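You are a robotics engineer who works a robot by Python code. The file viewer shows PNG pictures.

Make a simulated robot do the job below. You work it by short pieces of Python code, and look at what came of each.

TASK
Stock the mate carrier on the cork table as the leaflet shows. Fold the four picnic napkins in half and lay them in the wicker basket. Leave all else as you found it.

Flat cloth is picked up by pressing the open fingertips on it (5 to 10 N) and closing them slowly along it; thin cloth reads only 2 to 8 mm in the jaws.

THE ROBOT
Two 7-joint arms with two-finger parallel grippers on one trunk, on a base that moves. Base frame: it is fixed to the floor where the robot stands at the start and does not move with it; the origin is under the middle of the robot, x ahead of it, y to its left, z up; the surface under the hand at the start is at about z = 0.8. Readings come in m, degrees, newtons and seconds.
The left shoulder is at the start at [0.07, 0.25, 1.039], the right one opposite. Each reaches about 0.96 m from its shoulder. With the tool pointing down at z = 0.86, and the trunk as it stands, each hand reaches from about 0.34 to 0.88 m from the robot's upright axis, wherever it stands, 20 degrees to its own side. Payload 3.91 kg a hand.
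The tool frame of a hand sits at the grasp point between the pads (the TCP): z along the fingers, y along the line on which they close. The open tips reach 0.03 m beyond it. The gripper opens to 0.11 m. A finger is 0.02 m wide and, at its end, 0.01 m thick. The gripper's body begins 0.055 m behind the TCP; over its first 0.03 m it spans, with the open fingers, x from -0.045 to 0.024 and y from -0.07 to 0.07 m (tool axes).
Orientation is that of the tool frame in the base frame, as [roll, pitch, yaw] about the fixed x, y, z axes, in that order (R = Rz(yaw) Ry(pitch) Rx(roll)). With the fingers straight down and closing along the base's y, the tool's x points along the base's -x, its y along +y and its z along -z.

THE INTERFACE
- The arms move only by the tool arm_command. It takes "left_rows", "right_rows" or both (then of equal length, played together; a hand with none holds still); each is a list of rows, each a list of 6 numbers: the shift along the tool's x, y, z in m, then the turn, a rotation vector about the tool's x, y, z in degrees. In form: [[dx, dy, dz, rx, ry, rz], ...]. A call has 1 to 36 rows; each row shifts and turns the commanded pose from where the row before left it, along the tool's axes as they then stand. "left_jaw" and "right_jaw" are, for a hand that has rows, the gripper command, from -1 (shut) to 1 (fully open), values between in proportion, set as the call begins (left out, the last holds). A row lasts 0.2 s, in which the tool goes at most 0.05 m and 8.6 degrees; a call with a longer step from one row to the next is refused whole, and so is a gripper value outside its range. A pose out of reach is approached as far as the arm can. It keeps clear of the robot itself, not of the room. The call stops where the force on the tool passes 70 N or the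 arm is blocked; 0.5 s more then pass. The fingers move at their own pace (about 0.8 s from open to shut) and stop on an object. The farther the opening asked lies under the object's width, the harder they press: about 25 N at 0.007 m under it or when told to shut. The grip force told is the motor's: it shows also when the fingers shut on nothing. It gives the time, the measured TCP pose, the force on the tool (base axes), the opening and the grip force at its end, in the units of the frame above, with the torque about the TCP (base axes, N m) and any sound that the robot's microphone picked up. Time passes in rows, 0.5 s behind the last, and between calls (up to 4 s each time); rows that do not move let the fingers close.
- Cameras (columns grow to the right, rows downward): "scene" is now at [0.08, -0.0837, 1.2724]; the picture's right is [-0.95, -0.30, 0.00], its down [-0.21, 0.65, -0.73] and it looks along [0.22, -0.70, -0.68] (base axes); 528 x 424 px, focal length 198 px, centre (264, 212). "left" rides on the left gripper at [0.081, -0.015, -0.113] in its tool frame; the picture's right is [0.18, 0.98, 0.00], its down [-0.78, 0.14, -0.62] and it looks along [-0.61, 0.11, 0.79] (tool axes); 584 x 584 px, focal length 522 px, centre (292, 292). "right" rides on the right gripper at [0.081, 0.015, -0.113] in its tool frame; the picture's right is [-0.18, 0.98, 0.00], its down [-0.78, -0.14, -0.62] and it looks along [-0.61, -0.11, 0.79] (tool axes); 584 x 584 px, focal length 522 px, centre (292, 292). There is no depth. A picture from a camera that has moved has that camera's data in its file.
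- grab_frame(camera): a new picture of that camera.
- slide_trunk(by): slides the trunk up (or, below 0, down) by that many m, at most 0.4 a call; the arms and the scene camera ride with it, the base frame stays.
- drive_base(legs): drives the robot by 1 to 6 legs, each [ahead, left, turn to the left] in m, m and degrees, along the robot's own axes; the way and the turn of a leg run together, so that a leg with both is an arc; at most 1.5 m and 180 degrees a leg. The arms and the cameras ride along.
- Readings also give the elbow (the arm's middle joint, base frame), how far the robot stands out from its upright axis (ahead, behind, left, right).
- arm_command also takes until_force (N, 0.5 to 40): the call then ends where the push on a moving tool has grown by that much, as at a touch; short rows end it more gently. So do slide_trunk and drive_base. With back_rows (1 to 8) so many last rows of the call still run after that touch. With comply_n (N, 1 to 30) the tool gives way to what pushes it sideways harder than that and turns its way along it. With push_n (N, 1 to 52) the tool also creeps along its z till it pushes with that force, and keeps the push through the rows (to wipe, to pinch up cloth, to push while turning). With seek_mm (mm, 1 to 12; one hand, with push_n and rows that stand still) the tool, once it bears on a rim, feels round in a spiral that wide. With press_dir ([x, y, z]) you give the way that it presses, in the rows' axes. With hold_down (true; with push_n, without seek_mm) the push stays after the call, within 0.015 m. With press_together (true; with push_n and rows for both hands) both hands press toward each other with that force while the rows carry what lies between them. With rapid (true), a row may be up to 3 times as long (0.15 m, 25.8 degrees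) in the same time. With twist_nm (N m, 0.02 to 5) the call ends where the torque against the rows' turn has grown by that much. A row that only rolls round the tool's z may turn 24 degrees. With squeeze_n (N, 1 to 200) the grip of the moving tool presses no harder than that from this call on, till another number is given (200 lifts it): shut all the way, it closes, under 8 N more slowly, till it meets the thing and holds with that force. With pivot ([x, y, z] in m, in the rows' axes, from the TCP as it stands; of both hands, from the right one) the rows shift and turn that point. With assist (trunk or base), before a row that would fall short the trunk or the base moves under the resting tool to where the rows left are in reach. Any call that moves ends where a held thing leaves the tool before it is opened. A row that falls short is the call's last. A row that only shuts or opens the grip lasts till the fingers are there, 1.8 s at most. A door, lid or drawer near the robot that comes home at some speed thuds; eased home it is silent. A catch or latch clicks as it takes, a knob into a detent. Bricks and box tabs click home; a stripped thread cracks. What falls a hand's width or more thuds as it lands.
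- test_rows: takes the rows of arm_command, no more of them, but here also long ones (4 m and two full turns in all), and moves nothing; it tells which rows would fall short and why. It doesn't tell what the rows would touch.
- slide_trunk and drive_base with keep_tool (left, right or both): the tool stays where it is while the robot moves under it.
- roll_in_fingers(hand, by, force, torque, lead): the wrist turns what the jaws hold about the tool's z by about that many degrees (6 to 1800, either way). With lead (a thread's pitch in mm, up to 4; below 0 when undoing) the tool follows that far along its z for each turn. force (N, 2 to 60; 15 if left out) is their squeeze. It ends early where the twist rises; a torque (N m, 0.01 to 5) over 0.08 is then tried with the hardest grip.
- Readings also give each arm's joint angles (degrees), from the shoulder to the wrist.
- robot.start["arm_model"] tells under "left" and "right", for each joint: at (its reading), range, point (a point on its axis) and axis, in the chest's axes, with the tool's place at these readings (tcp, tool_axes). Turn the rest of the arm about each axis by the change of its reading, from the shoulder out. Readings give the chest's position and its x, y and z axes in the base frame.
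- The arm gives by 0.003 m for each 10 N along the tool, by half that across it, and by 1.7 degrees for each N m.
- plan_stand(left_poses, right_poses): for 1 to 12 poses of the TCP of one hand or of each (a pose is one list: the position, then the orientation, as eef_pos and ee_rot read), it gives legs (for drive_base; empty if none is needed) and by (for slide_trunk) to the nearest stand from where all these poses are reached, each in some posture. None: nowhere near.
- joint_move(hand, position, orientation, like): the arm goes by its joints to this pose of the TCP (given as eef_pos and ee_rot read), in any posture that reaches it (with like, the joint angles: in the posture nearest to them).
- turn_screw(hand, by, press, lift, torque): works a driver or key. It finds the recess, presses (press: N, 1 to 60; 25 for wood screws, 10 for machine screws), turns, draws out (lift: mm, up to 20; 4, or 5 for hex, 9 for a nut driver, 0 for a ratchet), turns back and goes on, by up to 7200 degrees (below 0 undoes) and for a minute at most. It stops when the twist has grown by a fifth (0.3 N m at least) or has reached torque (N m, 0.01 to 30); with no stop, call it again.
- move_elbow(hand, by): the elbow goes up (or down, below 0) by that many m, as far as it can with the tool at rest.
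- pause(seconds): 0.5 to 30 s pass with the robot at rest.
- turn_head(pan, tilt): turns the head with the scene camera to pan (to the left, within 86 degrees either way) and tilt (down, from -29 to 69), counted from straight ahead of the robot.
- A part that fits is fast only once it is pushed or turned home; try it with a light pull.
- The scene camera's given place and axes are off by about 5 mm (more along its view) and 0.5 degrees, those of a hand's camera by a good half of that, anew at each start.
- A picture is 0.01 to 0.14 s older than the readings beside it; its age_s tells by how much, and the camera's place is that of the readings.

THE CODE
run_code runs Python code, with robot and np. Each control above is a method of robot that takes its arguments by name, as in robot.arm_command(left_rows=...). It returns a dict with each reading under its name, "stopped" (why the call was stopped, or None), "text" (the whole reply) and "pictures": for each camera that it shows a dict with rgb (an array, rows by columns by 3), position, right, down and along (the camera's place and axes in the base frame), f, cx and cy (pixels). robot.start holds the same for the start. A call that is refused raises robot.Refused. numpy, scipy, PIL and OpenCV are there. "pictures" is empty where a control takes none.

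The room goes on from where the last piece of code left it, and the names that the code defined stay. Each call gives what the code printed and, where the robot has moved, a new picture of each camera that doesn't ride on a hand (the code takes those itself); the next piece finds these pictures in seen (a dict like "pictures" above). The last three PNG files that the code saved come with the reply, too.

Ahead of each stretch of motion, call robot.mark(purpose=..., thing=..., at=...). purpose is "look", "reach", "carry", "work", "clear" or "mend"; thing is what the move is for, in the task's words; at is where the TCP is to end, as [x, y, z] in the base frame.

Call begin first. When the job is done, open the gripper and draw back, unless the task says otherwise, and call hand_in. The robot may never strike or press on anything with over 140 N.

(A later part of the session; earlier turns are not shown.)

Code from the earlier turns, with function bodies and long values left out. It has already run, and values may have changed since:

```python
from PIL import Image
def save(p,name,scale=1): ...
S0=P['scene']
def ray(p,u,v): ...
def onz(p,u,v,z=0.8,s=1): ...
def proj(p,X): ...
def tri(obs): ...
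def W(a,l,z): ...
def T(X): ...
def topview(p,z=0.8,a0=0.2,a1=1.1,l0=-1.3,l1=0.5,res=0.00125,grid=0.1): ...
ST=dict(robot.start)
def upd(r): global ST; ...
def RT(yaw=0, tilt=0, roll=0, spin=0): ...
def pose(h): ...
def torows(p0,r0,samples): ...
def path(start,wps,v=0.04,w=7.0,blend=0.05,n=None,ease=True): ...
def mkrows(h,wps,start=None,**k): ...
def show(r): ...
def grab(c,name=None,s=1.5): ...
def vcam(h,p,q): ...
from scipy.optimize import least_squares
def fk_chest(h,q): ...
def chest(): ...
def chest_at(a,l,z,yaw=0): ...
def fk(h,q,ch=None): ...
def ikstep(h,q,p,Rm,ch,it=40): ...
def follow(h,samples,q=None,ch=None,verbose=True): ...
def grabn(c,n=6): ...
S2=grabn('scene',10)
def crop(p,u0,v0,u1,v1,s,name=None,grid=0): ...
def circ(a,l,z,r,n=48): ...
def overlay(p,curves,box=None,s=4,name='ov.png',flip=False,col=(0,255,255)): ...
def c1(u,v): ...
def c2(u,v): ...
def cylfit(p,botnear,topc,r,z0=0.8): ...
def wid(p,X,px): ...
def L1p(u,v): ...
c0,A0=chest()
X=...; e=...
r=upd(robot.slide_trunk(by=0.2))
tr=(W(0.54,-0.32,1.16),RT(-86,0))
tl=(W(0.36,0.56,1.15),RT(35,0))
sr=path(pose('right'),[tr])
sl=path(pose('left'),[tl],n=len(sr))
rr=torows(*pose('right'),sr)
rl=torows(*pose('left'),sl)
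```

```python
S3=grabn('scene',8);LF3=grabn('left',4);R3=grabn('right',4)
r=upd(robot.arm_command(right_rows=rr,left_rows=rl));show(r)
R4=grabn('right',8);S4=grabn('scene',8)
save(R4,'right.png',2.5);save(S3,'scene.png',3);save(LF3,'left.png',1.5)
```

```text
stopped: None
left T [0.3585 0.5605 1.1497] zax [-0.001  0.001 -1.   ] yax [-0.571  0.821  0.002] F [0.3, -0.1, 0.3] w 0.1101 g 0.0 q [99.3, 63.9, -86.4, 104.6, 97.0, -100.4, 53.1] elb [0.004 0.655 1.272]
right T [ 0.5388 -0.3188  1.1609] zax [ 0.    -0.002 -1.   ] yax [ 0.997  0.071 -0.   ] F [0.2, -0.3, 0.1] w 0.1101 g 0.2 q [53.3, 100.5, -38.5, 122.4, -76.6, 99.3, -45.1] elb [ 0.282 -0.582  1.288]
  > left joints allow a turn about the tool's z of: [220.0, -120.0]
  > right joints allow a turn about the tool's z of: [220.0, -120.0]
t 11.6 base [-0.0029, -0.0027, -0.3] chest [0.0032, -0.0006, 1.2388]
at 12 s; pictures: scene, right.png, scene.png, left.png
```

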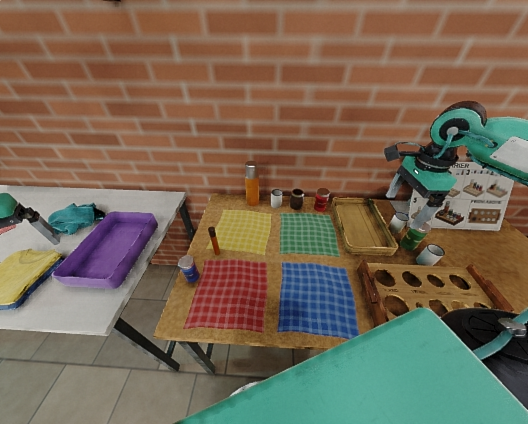

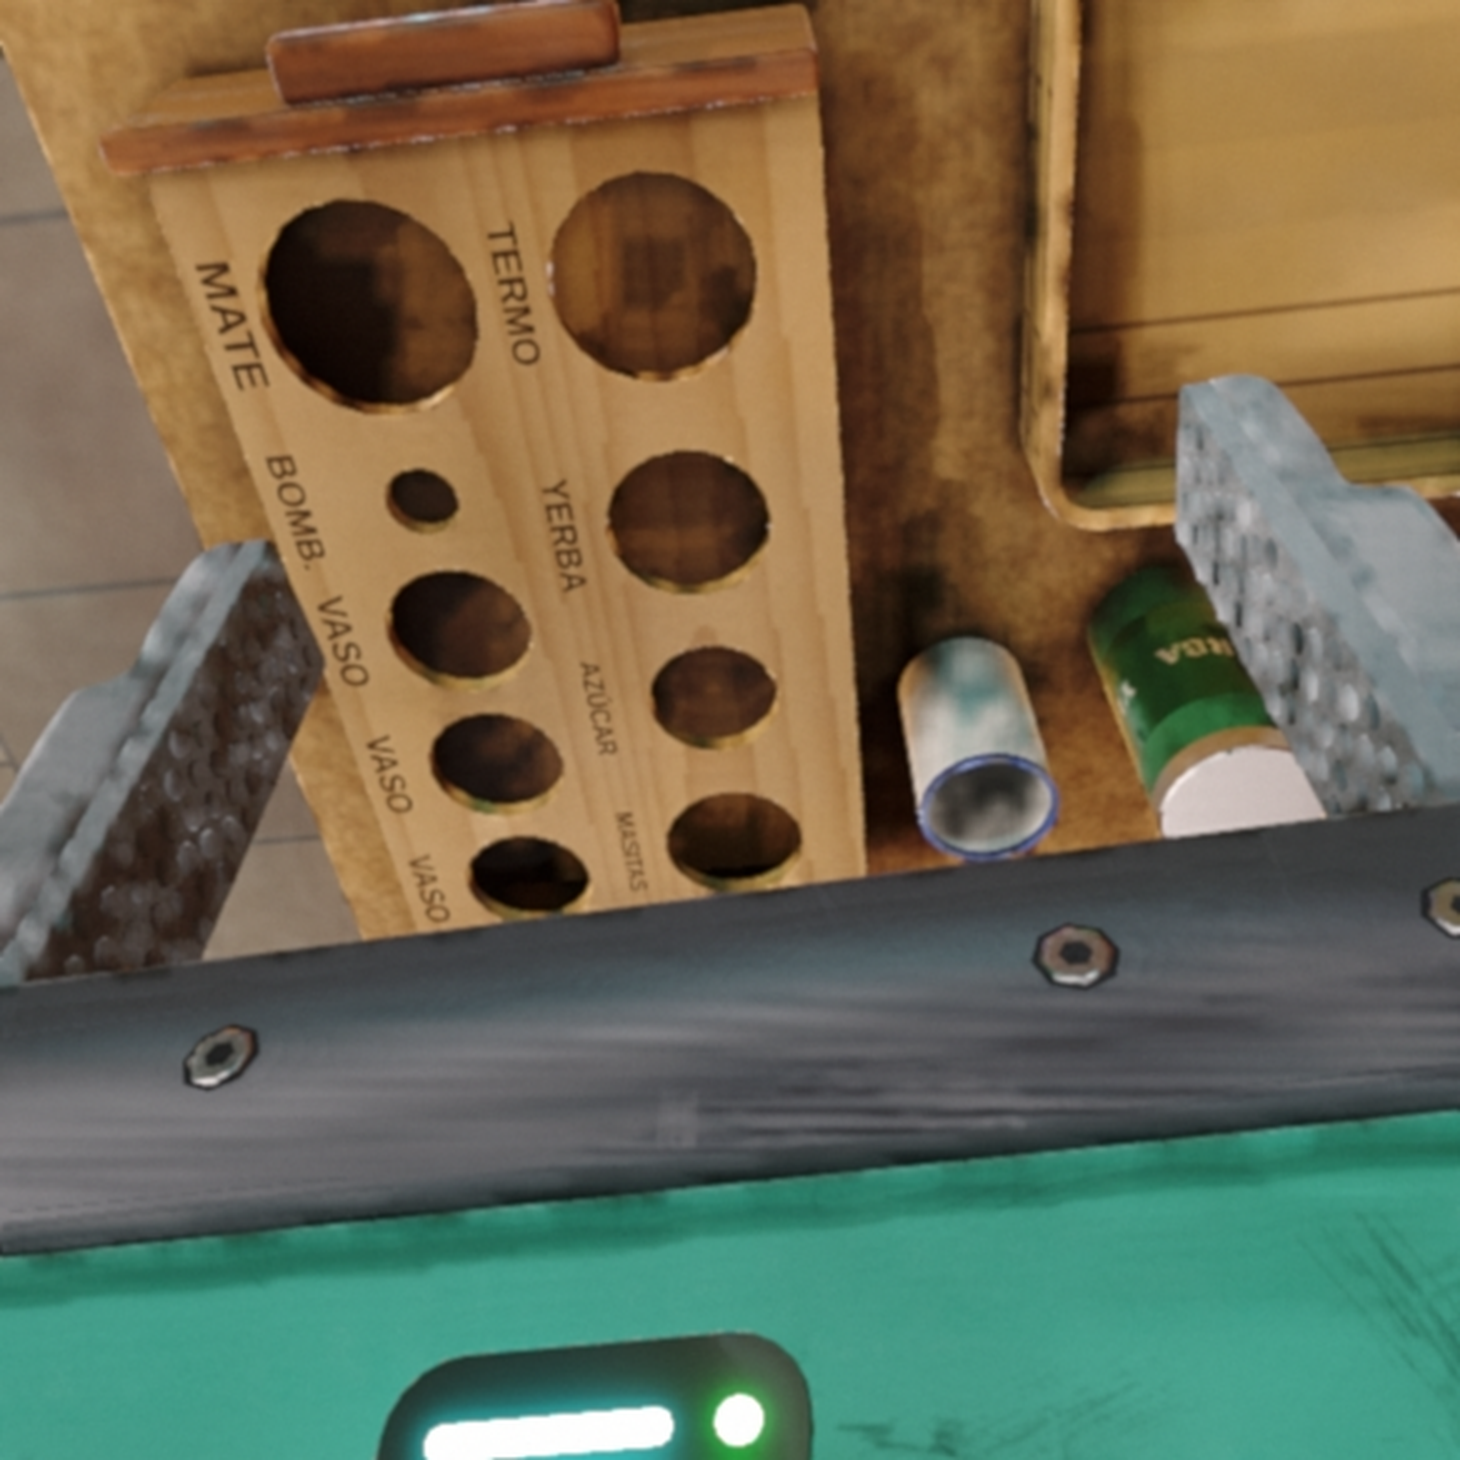

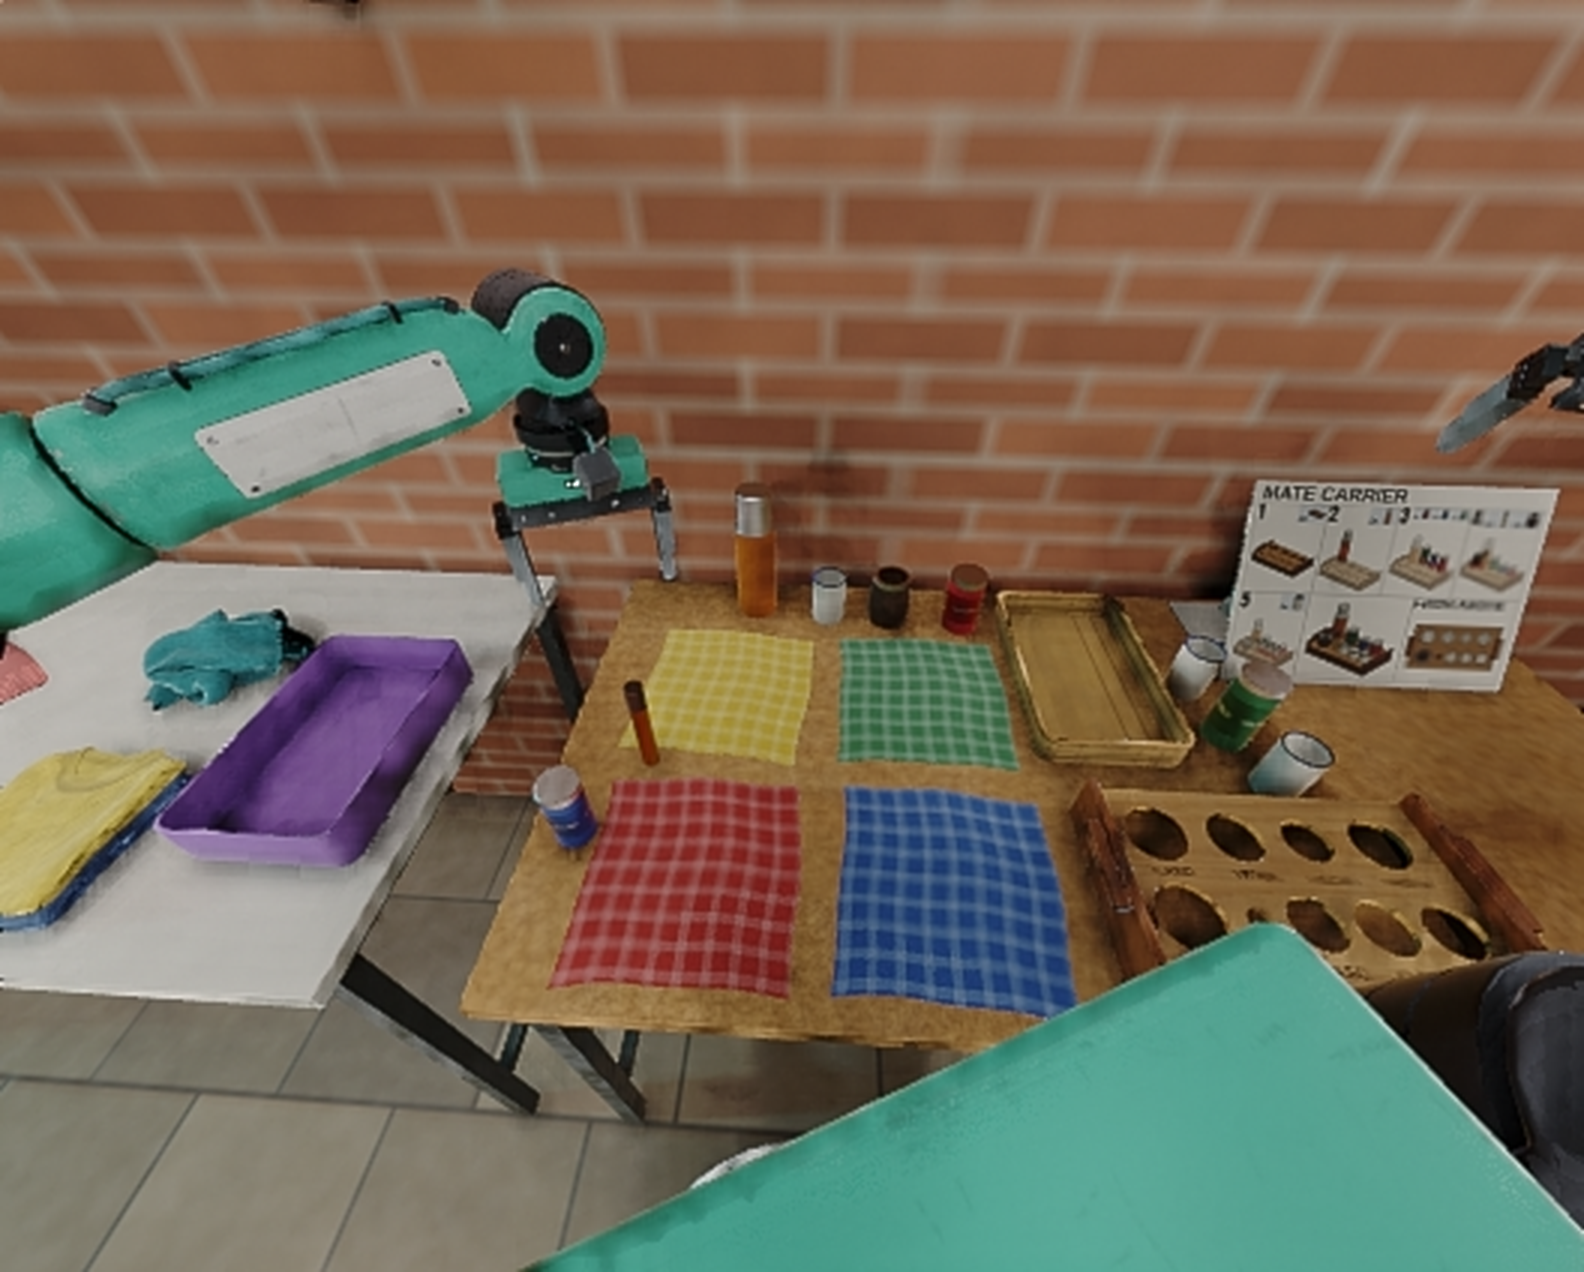

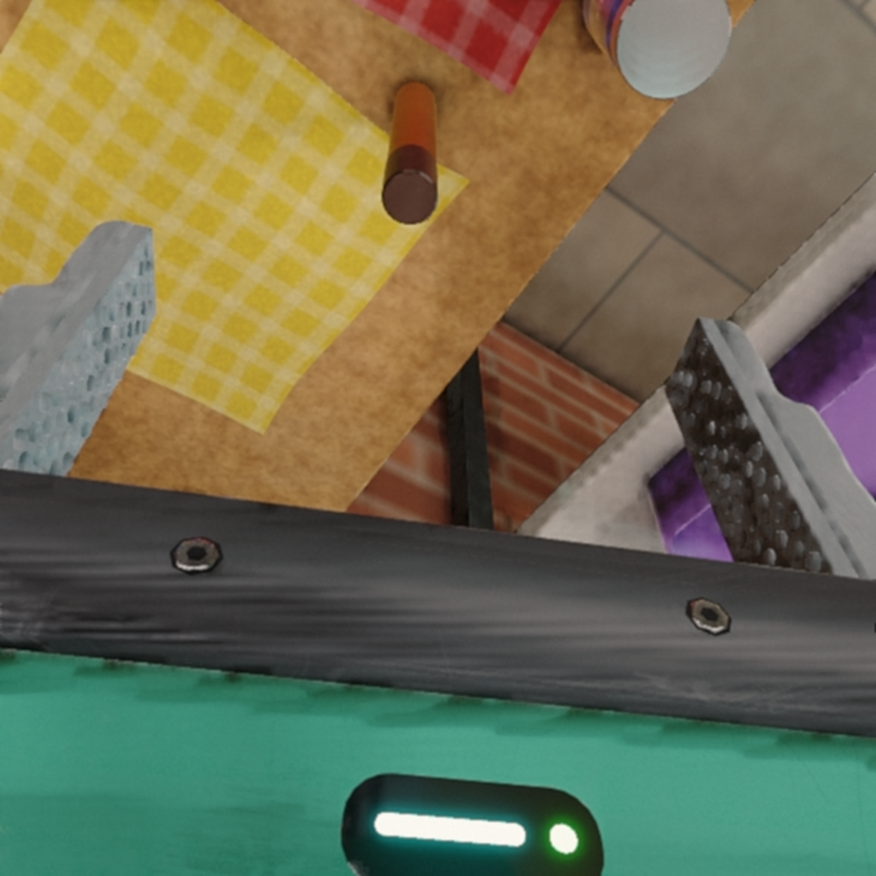

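```python
def R4p(u,v):return (u/2.5,v/2.5)
for n,a,b,c in [('termo',(654,276),(1156,834),c1(592,982)),('yerba',(689,522),(1236,838),c1(830,993)),('azucar',(714,698),(1308,843),c1(1040,1003)),('mas',(735,843),(1381,846),c1(1253,1012)),('cup2top',(988,807),(1306,751),c1(1013,764))]:
    X,e=tri([(R4,*R4p(*a)),(S3,b[0]/3,b[1]/3),(S2,*c)]);X2,e2=tri([(S3,b[0]/3,b[1]/3),(S2,*c)]);print(n,T(X),e,T(X2))
Image.fromarray(topview(R4,z=0.847,a0=0.33,a1=0.68,l0=-0.72,l1=-0.29,res=0.0003,grid=0.02)).save('top.png')
Image.fromarray(np.vstack([topview(p,z=0.847,a0=0.35,a1=0.58,l0=-0.72,l1=-0.29,res=0.0004,grid=0.02) for p in (S2,S3)])).save('top2.png')
```

```text
termo [ 0.5101 -0.3757  0.8472] [array([ 2.3, -6.7]), array([0.8, 0.2]), array([1.5, 0.2])] [ 0.5131 -0.3752  0.8439]
yerba [ 0.5098 -0.4656  0.8476] [array([ 1.9, -6.4]), array([1.1, 0.2]), array([ 1.4, -0.1])] [ 0.5116 -0.464   0.8453]
azucar [ 0.5095 -0.5456  0.847 ] [array([ 1.5, -6.8]), array([ 1.3, -0.1]), array([ 1.9, -0. ])] [ 0.5092 -0.5408  0.8468]
mas [ 0.5095 -0.6246  0.8479] [array([ 1.3, -6.6]), array([ 1.4, -0.1]), array([ 2.2, -0.3])] [ 0.5114 -0.6236  0.8442]
cup2top [ 0.6145 -0.5849  0.8811] [array([ 1.3, -7.6]), array([ 1.6, -0.2]), array([ 1.4, -0.3])] [ 0.6113 -0.5768  0.883 ]
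at 12 s; pictures: top.png, top2.png
```

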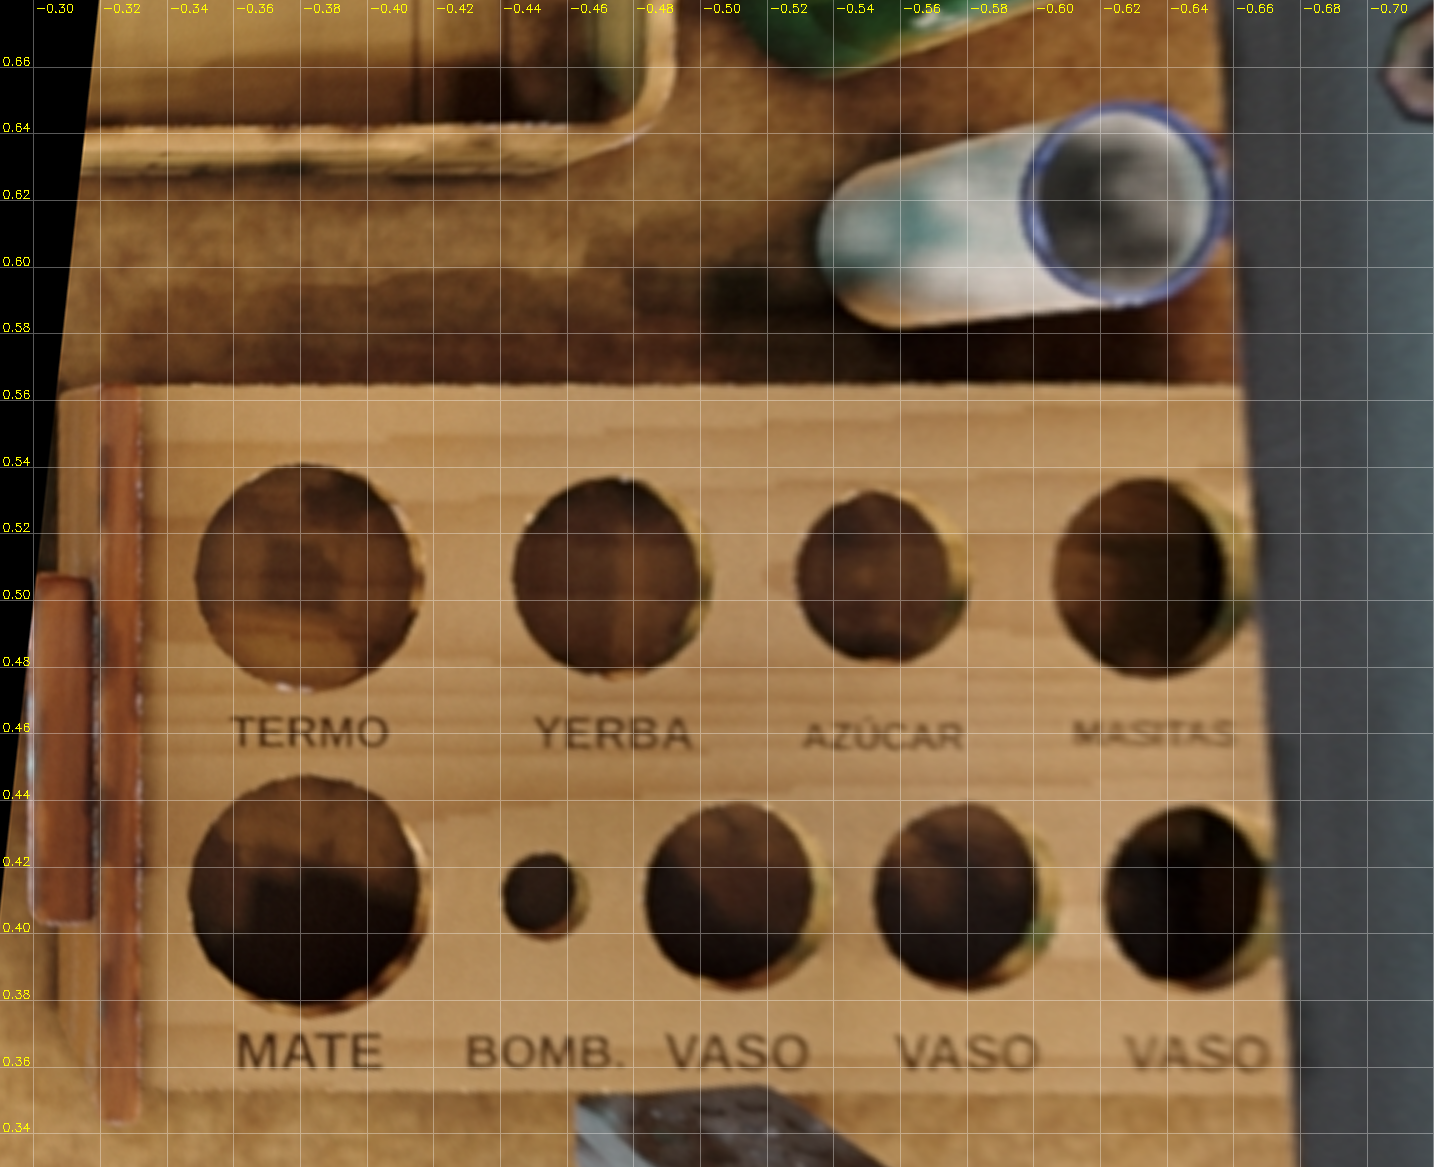

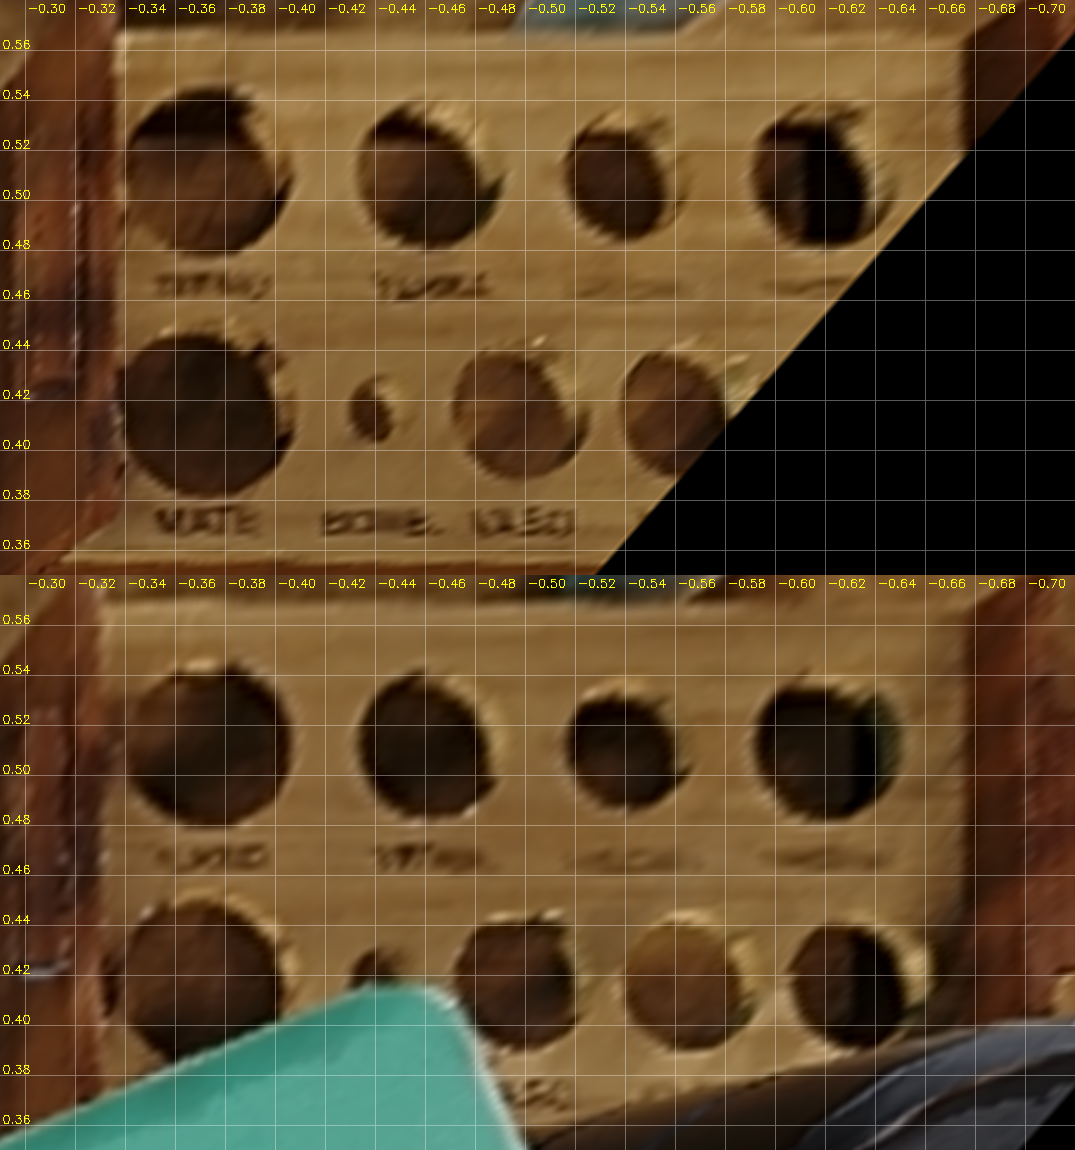

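```python
def fingers(p,q,w):
    out=[]
    for s in (1,-1):
        out.append(p+q.apply([[0.01,s*w/2,-0.03],[0.01,s*w/2,0.03],[-0.01,s*w/2,0.03],[-0.01,s*w/2,-0.03]]))
        out.append(p+q.apply([[0.01,s*w/2,0.03],[0.01,s*(w/2+0.01),0.03],[0.01,s*(w/2+0.01),0.0]]))
        out.append(p+q.apply([[0.01,s*w/2,0.0],[-0.01,s*w/2,0.0]]))
    return out
a=overlay(R4,fingers(*pose('right'),0.1101),(0,120,584,420),3,'ov.png')
LF4=grabn('left',4)
b=overlay(LF4,fingers(*pose('left'),0.1101),(0,120,584,420),3,'ov2.png')
for h,p in (('right',R4),('left',LF4)):
    pp,q=pose(h);print(q.inv().apply(p['position']-pp),q.inv().apply(p['right']),q.inv().apply(p['down']),q.inv().apply(p['along']))
```

```text
[ 0.0796  0.015  -0.1136] [-0.1793  0.9839  0.0004] [-0.7754 -0.141  -0.6157] [-0.6056 -0.1107  0.788 ]
[ 0.0802 -0.0147 -0.1122] [0.177  0.9842 0.0009] [-0.7765  0.1402 -0.6143] [-0.6046  0.108   0.7891]
at 12 s; pictures: ov.png, ov2.png
```

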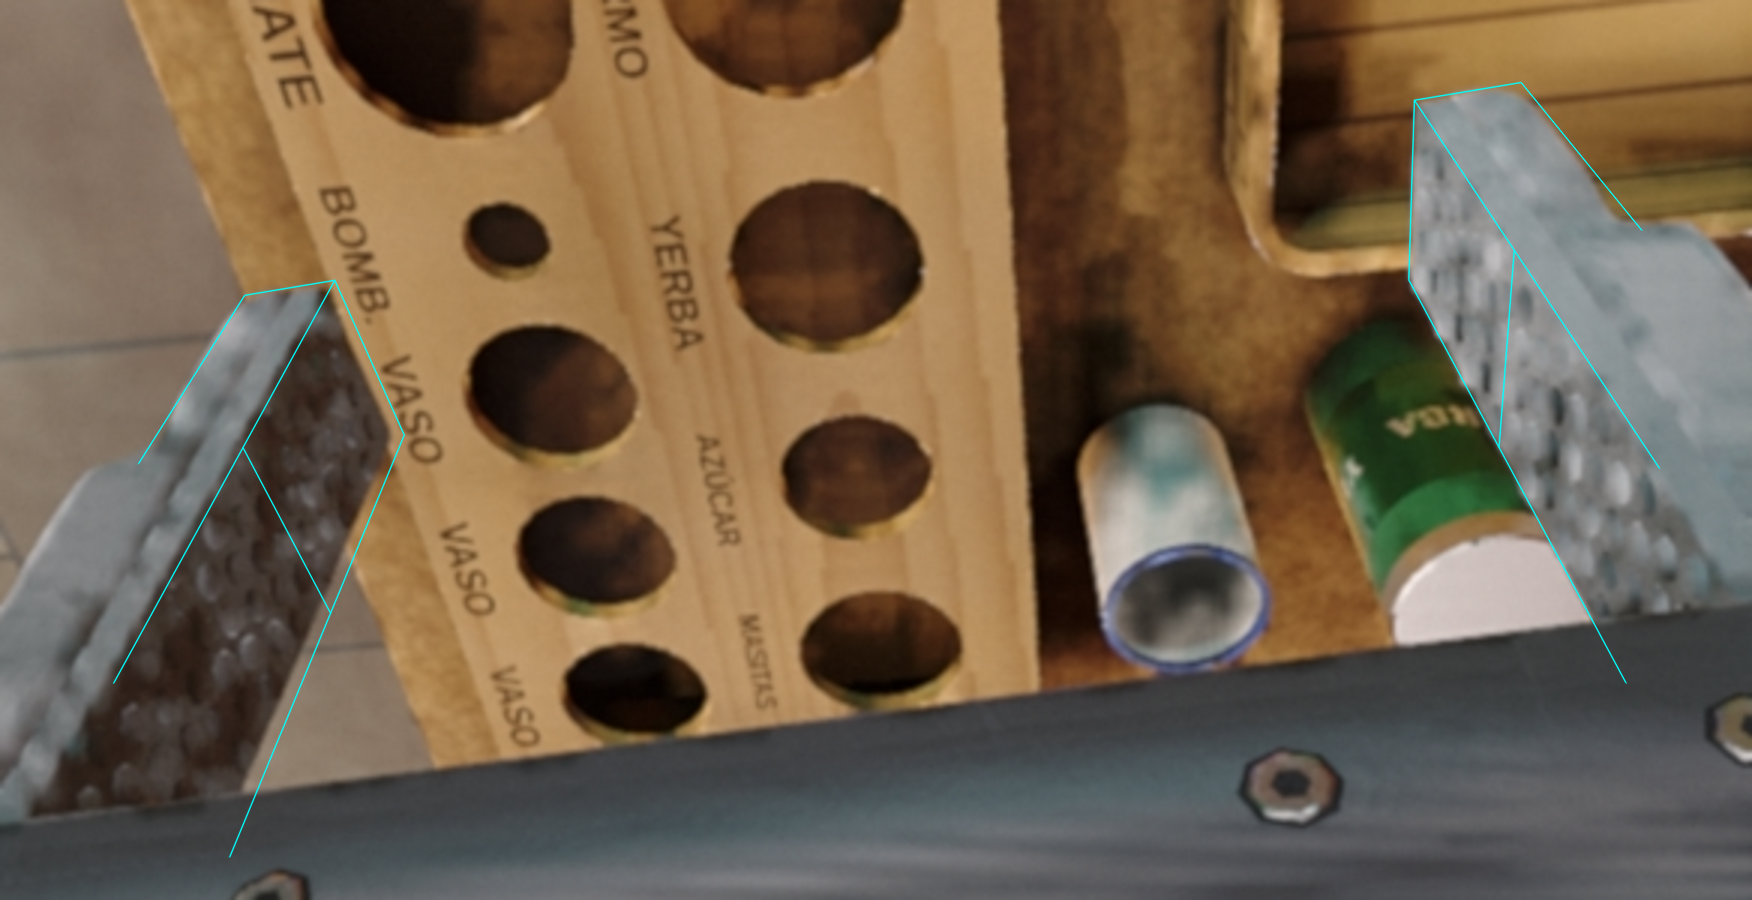

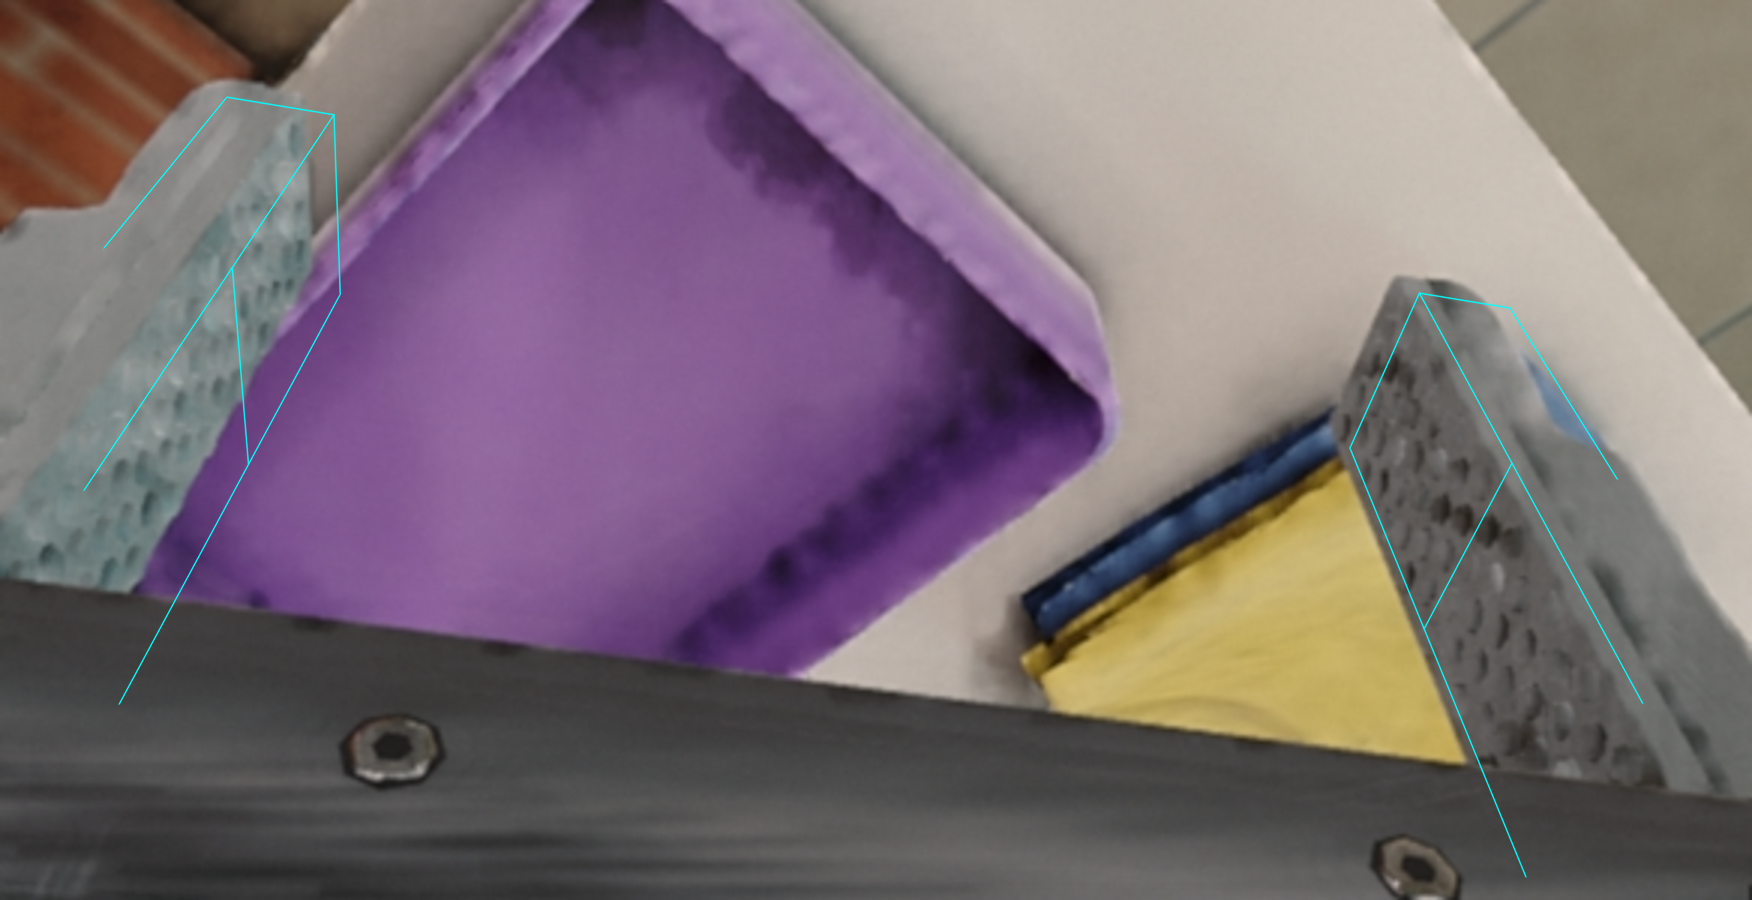

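```python
Rg=RT(22,40);G=W(0.953,0.127,0.995);zt=Rg.apply([0,0,1])
pre=G-0.21*zt;print(T(pre))
q0=np.array(ST['right_joint angles'])
for like in ([70,40,-70,85,100,-60,30],[95,35,-100,80,85,-55,45]):
    q1,e=ikstep('right',like,pre,Rg.as_matrix(),None,200);print(np.round(q1),e,T(fk('right',q1)[2][3]))
    for t in np.linspace(0,1,9):
        p,R,pts,ax=fk('right',q0+(q1-q0)*t);print(np.round(T(p),3),np.round(T(R[:,2]),2),np.round(T(pts[3]),2))
    follow('right',path((pre,Rg),[(G,Rg)]),q1)
```

```text
[0.8278 0.0764 1.1559]
[ 91.  40. -83.  83.  61. -70.  48.] 2.456713470639695e-05 [ 0.5506 -0.2974  1.2487]
[ 0.535 -0.319  1.164] [ 0. -0. -1.] [ 0.28 -0.58  1.29]
[ 0.566 -0.206  1.173] [-0.03  0.54 -0.84] [ 0.32 -0.57  1.26]
[ 0.605 -0.116  1.228] [-0.02  0.89 -0.46] [ 0.36 -0.55  1.23]
[ 0.663 -0.062  1.291] [ 0.11  0.99 -0.04] [ 0.4  -0.52  1.21]
[ 0.739 -0.032  1.329] [0.35 0.91 0.21] [ 0.44 -0.48  1.2 ]
[ 0.813 -0.009  1.322] [0.63 0.75 0.2 ] [ 0.48 -0.44  1.2 ]
[0.861 0.019 1.275] [ 0.8   0.59 -0.05] [ 0.51 -0.4   1.21]
[0.867 0.051 1.211] [ 0.8   0.44 -0.42] [ 0.53 -0.35  1.23]
[0.828 0.076 1.156] [ 0.6   0.24 -0.77] [ 0.55 -0.3   1.25]
right [ 80.  19. -83.  38.  64. -48.  28.] err 0.0002 elbow [ 0.554 -0.152  1.176]
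[ 105.   39. -104.   83.   71.  -60.   53.] 5.829357875229568e-06 [ 0.5429 -0.2973  1.3168]
[ 0.535 -0.319  1.164] [ 0. -0. -1.] [ 0.28 -0.58  1.29]
[ 0.559 -0.207  1.167] [-0.08  0.53 -0.84] [ 0.32 -0.57  1.25]
[ 0.593 -0.115  1.214] [-0.1   0.88 -0.47] [ 0.36 -0.55  1.23]
[ 0.648 -0.052  1.27 ] [ 0.01  1.   -0.08] [ 0.41 -0.52  1.22]
[ 0.72  -0.01   1.301] [0.25 0.96 0.14] [ 0.45 -0.48  1.22]
[0.792 0.025 1.293] [0.52 0.85 0.12] [ 0.48 -0.44  1.23]
[0.84  0.055 1.252] [ 0.7   0.7  -0.12] [ 0.51 -0.39  1.25]
[0.852 0.075 1.197] [ 0.73  0.51 -0.46] [ 0.53 -0.35  1.28]
[0.828 0.076 1.156] [ 0.6   0.24 -0.77] [ 0.54 -0.3   1.32]
right [  86.   18. -102.   38.   79.  -42.   30.] err 0.0002 elbow [ 0.558 -0.149  1.209]
at 12 s; pictures: none, as the robot has not moved
```

```python
robot.mark(purpose="reach",thing="the thermos",at=list(G))
r=upd(robot.joint_move(hand='right',position=[float(x) for x in pre],orientation=[float(x) for x in Rg.as_euler('xyz',degrees=True)],like=[float(x) for x in q1]));show(r)
R5=grabn('right',6);R5['st']=dict(ST)
def cyl(a,l,r,zs): return [circ(a,l,z,r) for z in zs]
overlay(R5,cyl(0.953,0.127,0.033,[0.8,0.965])+cyl(0.953,0.127,0.029,[1.028]),(0,0,584,420),3,'ov.png',flip=True);
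```

```text
stopped: None
left T [0.3583 0.5615 1.1497] zax [-0.  0. -1.] yax [-0.571  0.821  0.   ] F [0.3, -0.2, 0.3] w 0.1101 g 0.1 q [99.7, 64.2, -86.7, 104.9, 97.1, -100.4, 53.2] elb [0.003 0.654 1.272]
right T [0.8275 0.0764 1.1563] zax [ 0.597  0.239 -0.766] yax [-0.374  0.928 -0.001] F [0.3, 0.4, 0.0] w 0.1101 g 0.1 q [102.2, 40.2, -99.1, 84.5, 68.5, -62.4, 52.5] elb [ 0.545 -0.303  1.303]
t 16.5 base [-0.0029, -0.0027, -0.3] chest [0.005, 0.0004, 1.2386]
at 16 s; pictures: scene, ov.png
```

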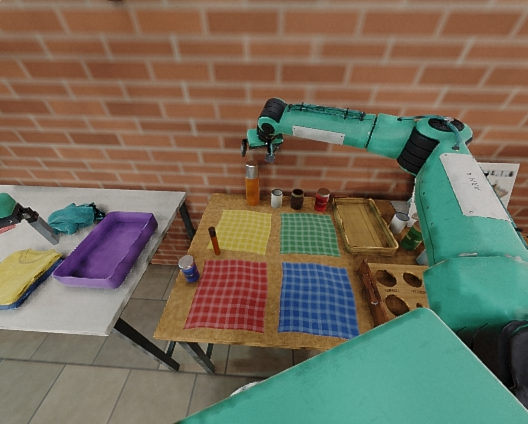

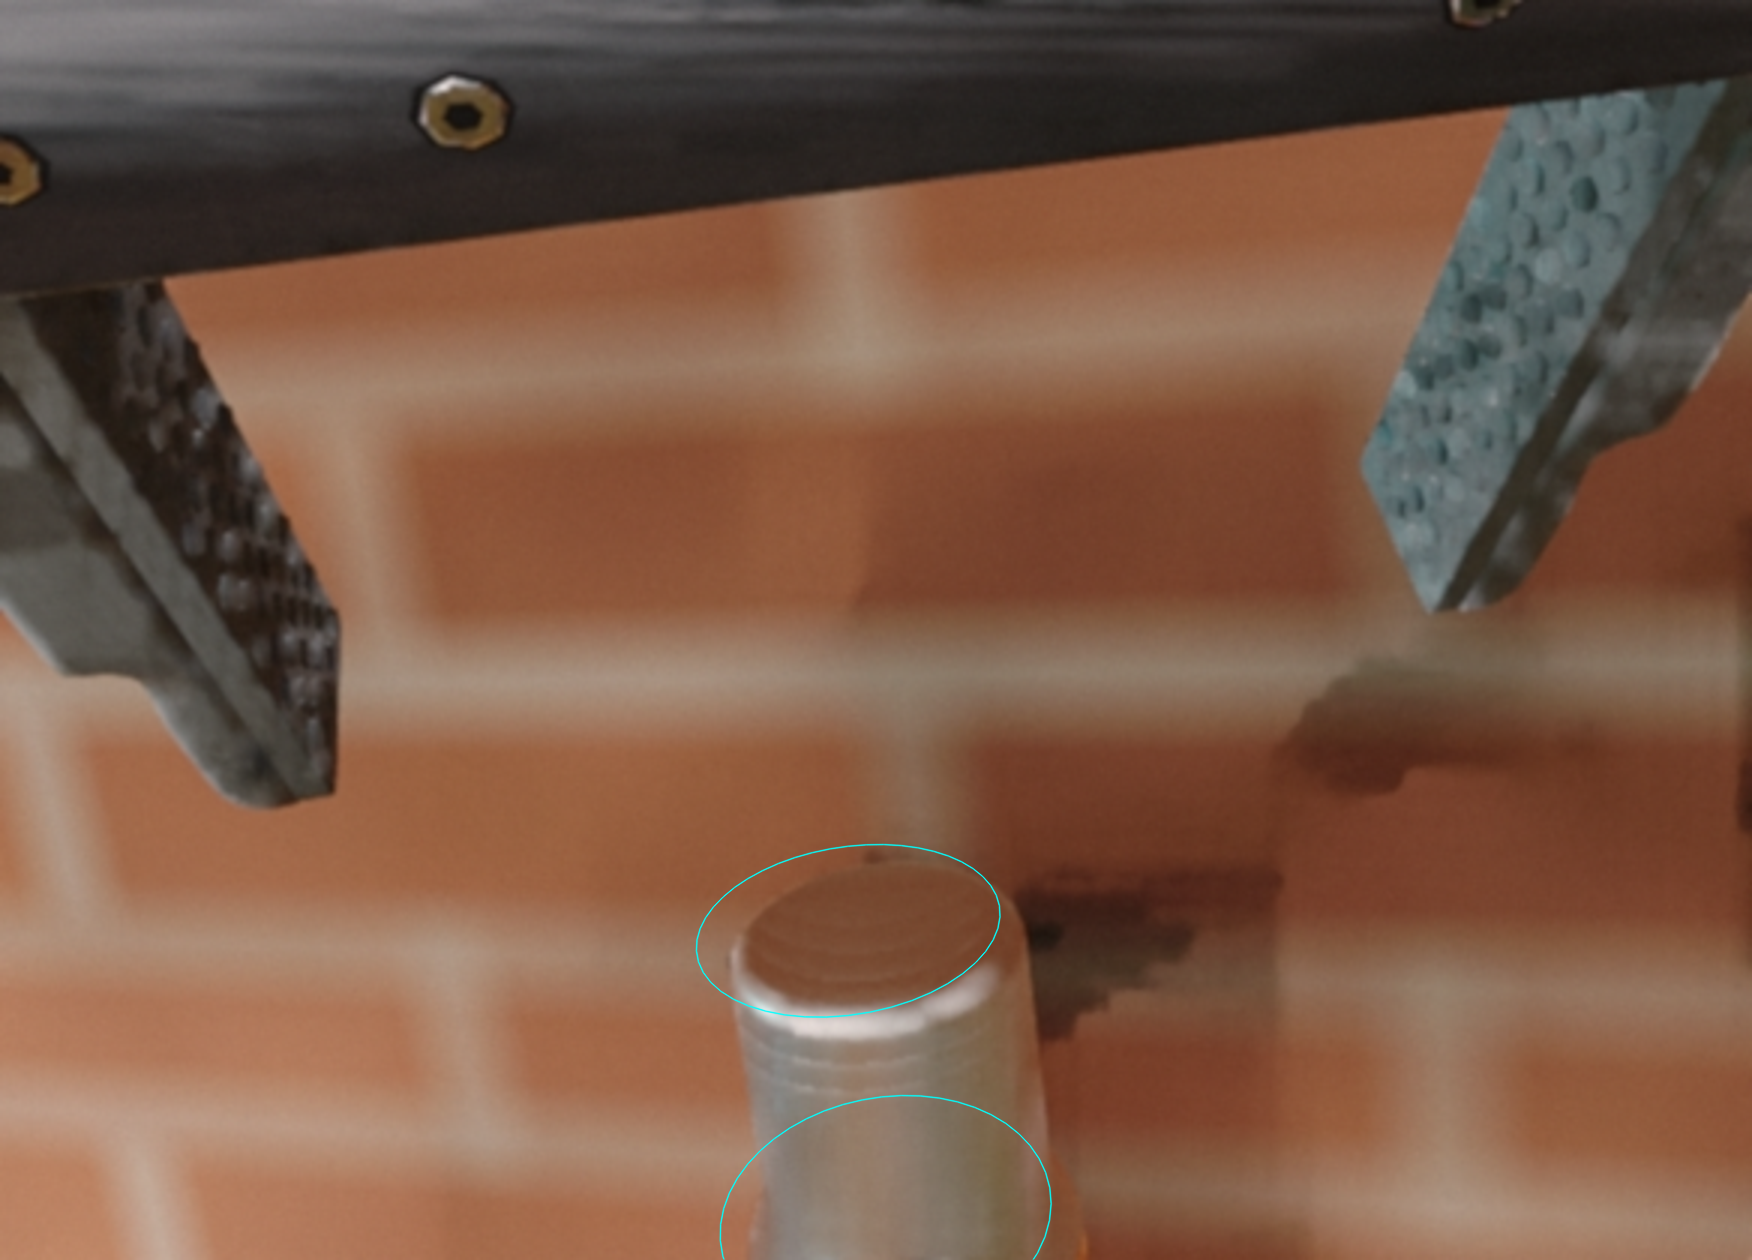

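```python
def jaw(w): return float(np.clip(w/0.11*2-1,-1,1))
def go(h,wps,w=None,check=True,extra=None,pk=None,quiet=False,**kw):
    s=path(pose(h),wps,**(pk or {}));rows=torows(*pose(h),s)+(extra or [])
    if check:
        t=robot.test_rows(**{h+'_rows':rows})['text']
        if 'every row' not in t: print('NOT MOVED:',t);return None
    if w is not None: kw[h+'_jaw']=jaw(w)
    r=upd(robot.arm_command(**{h+'_rows':rows},**kw))
    if not quiet: show(r)
    return r
def snap(c,n=6):
    p=grabn(c,n);p['st']=dict(ST);return p
def fl(u,v,s=3,u1=584,v1=420): return (u1-u/s,v1-v/s)
print(tri([(S2,*c2(765,117)),(S3,752/3,490/3)]),T(tri([(S2,*c2(765,117)),(S3,752/3,490/3)])[0]))
X,e=tri([(S2,*c2(765,117)),(R5,*fl(878,940))]);print(T(X),e)
G=W(0.953,0.120,0.993)
r=go('right',[(G-0.085*zt,Rg)],w=0.092)
R6=snap('right')
overlay(R6,cyl(0.953,0.120,0.033,[0.8,0.965])+cyl(0.953,0.120,0.029,[1.026]),(0,0,584,420),3,'ov.png',flip=True);
```

```text
(array([ 0.9276, -0.2569,  1.0282]), [array([-0.5,  0. ]), array([ 0.4, -0. ])]) [0.954  0.1276 1.0282]
[0.9498 0.1228 1.0281] [array([0.6, 0.4]), array([4.3, 2.5])]
stopped: None
left T [0.3582 0.5616 1.1496] zax [-0.  0. -1.] yax [-0.571  0.821  0.   ] F [0.4, 0.0, 0.1] w 0.1101 g 0.1 q [99.7, 64.2, -86.7, 105.0, 97.1, -100.3, 53.2] elb [0.002 0.655 1.273]
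right T [0.9024 0.0998 1.057 ] zax [ 0.596  0.238 -0.767] yax [-0.375  0.927 -0.004] F [0.2, 0.3, -0.1] w 0.0921 g 0.1 q [92.6, 31.3, -100.5, 64.4, 68.5, -51.0, 45.0] elb [ 0.561 -0.24   1.251]
  > right joints allow a turn about the tool's z of: [130.0, -220.0]
t 18.2 base [-0.0029, -0.0027, -0.3] chest [0.0054, 0.0006, 1.239]
at 18 s; pictures: scene, ov.png
```

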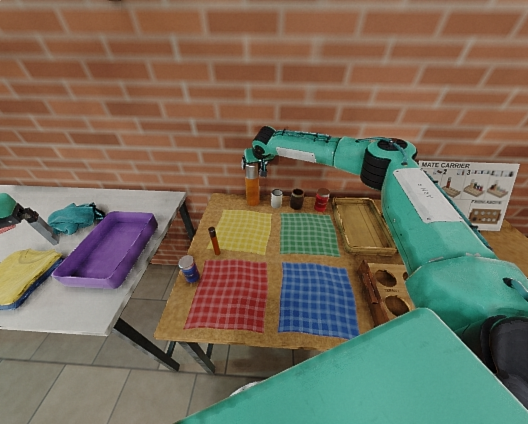

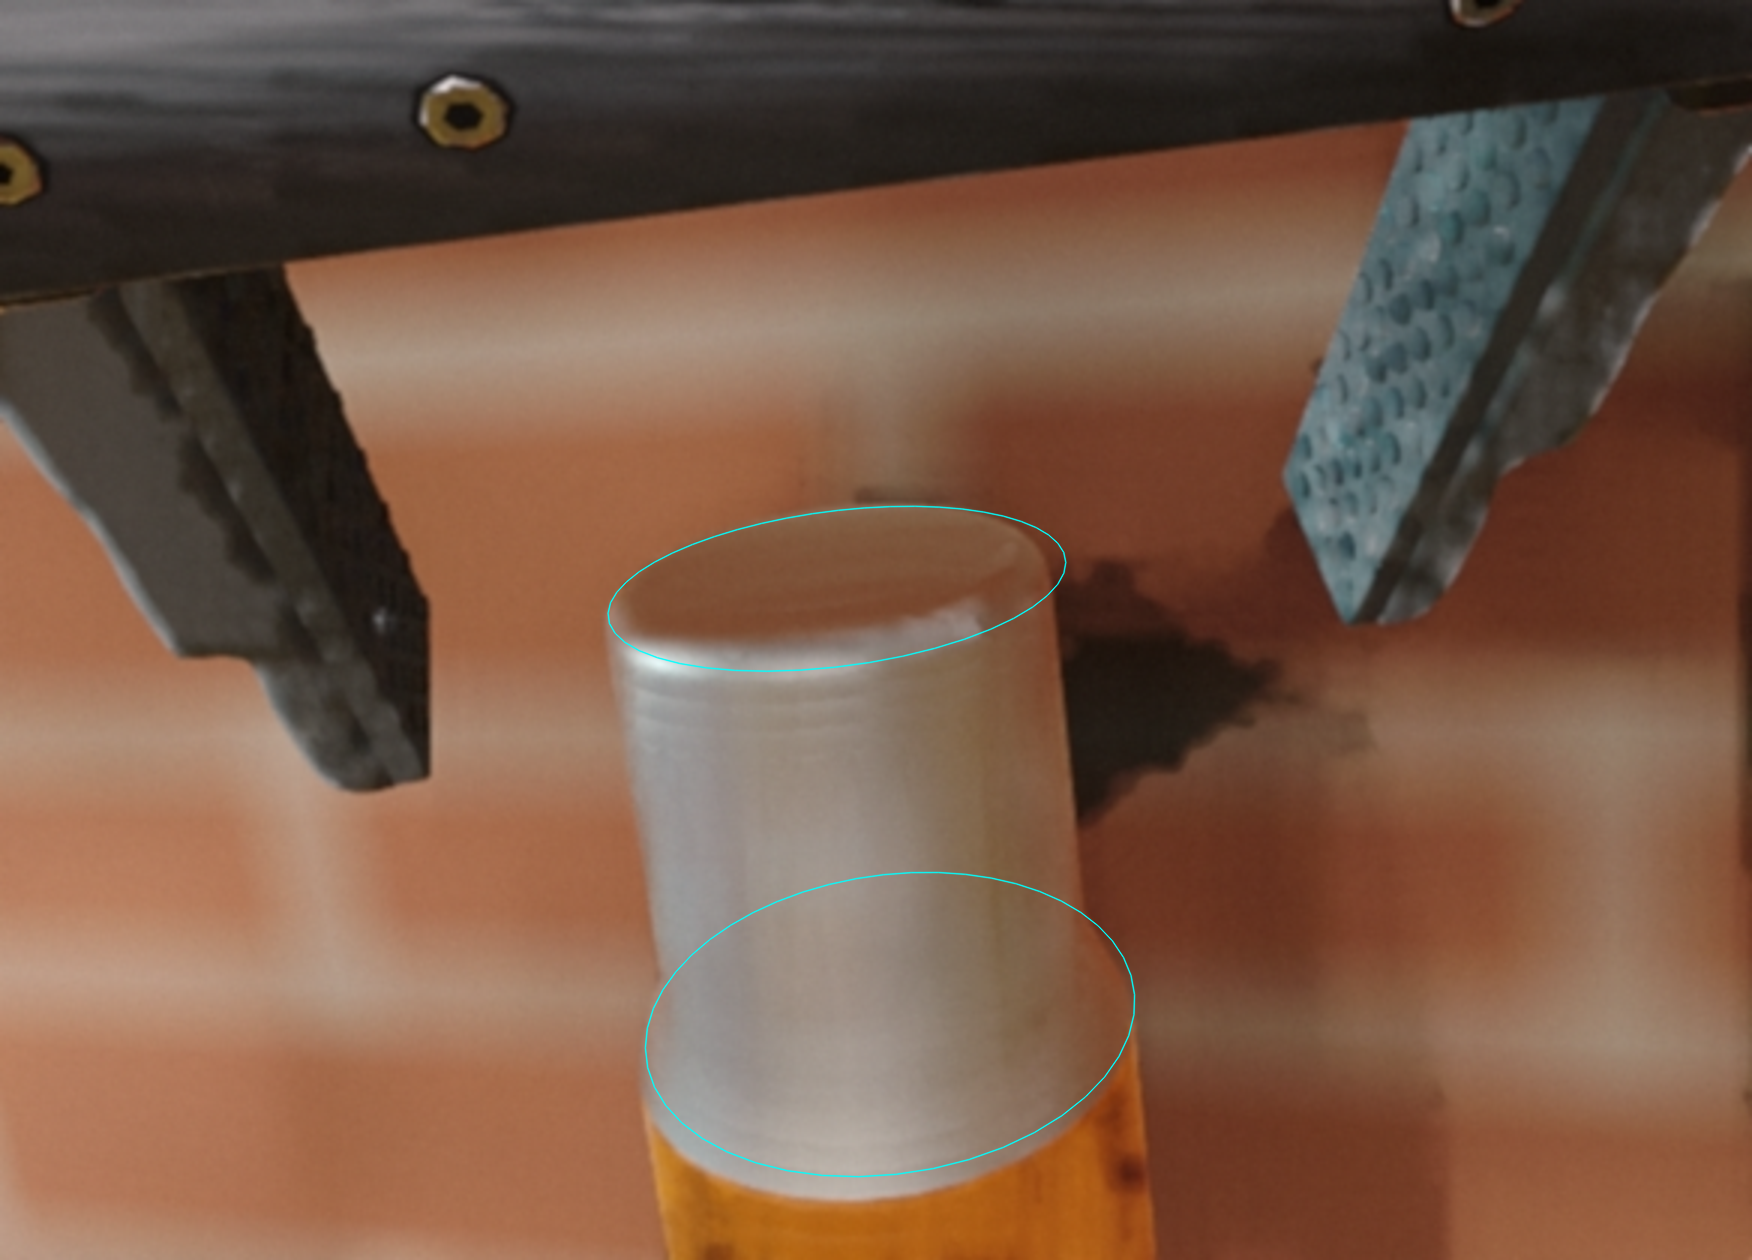

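```python
def silfit(obs,x0,r0,fixr=False):
    # obs: (picture,u,v) silhouette points of one vertical cylinder
    def f(x):
        c=W(x[0],x[1],0)[:2];rr=r0 if fixr else x[2];o=[]
        for p,u,v in obs:
            d=ray(p,u,v)[:2];d/=np.linalg.norm(d);w=c-p['position'][:2]
            o.append(abs(d[0]*w[1]-d[1]*w[0])-rr)
        return np.array(o)*1000
    s=least_squares(f,list(x0)+([] if fixr else [r0]));return s.x,np.round(s.fun,2)
ob=[(R5,*fl(*x)) for x in [(735,975),(760,1170),(1028,950),(1047,1130)]]+[(R6,*fl(*x)) for x in [(609,660),(660,965),(1054,600),(1082,890)]]
print(silfit(ob,(0.953,0.12),0.028))
ob2=[(R6,*fl(*x)) for x in [(643,1100),(668,1255),(1137,1040),(1155,1250)]]
print(silfit(ob2,(0.953,0.12),0.033,True),silfit(ob2,(0.953,0.12),0.0325,True))
```

```text
(array([0.9451, 0.1187, 0.0272]), array([-0.3 ,  0.44, -0.11, -0.03,  0.1 , -0.24, -0.03,  0.17]))
(array([0.9498, 0.1197]), array([-0.02,  0.02, -0.02,  0.02])) (array([0.9471, 0.1189]), array([-0.02,  0.02, -0.02,  0.02]))
at 18 s; pictures: none, as the robot has not moved
```

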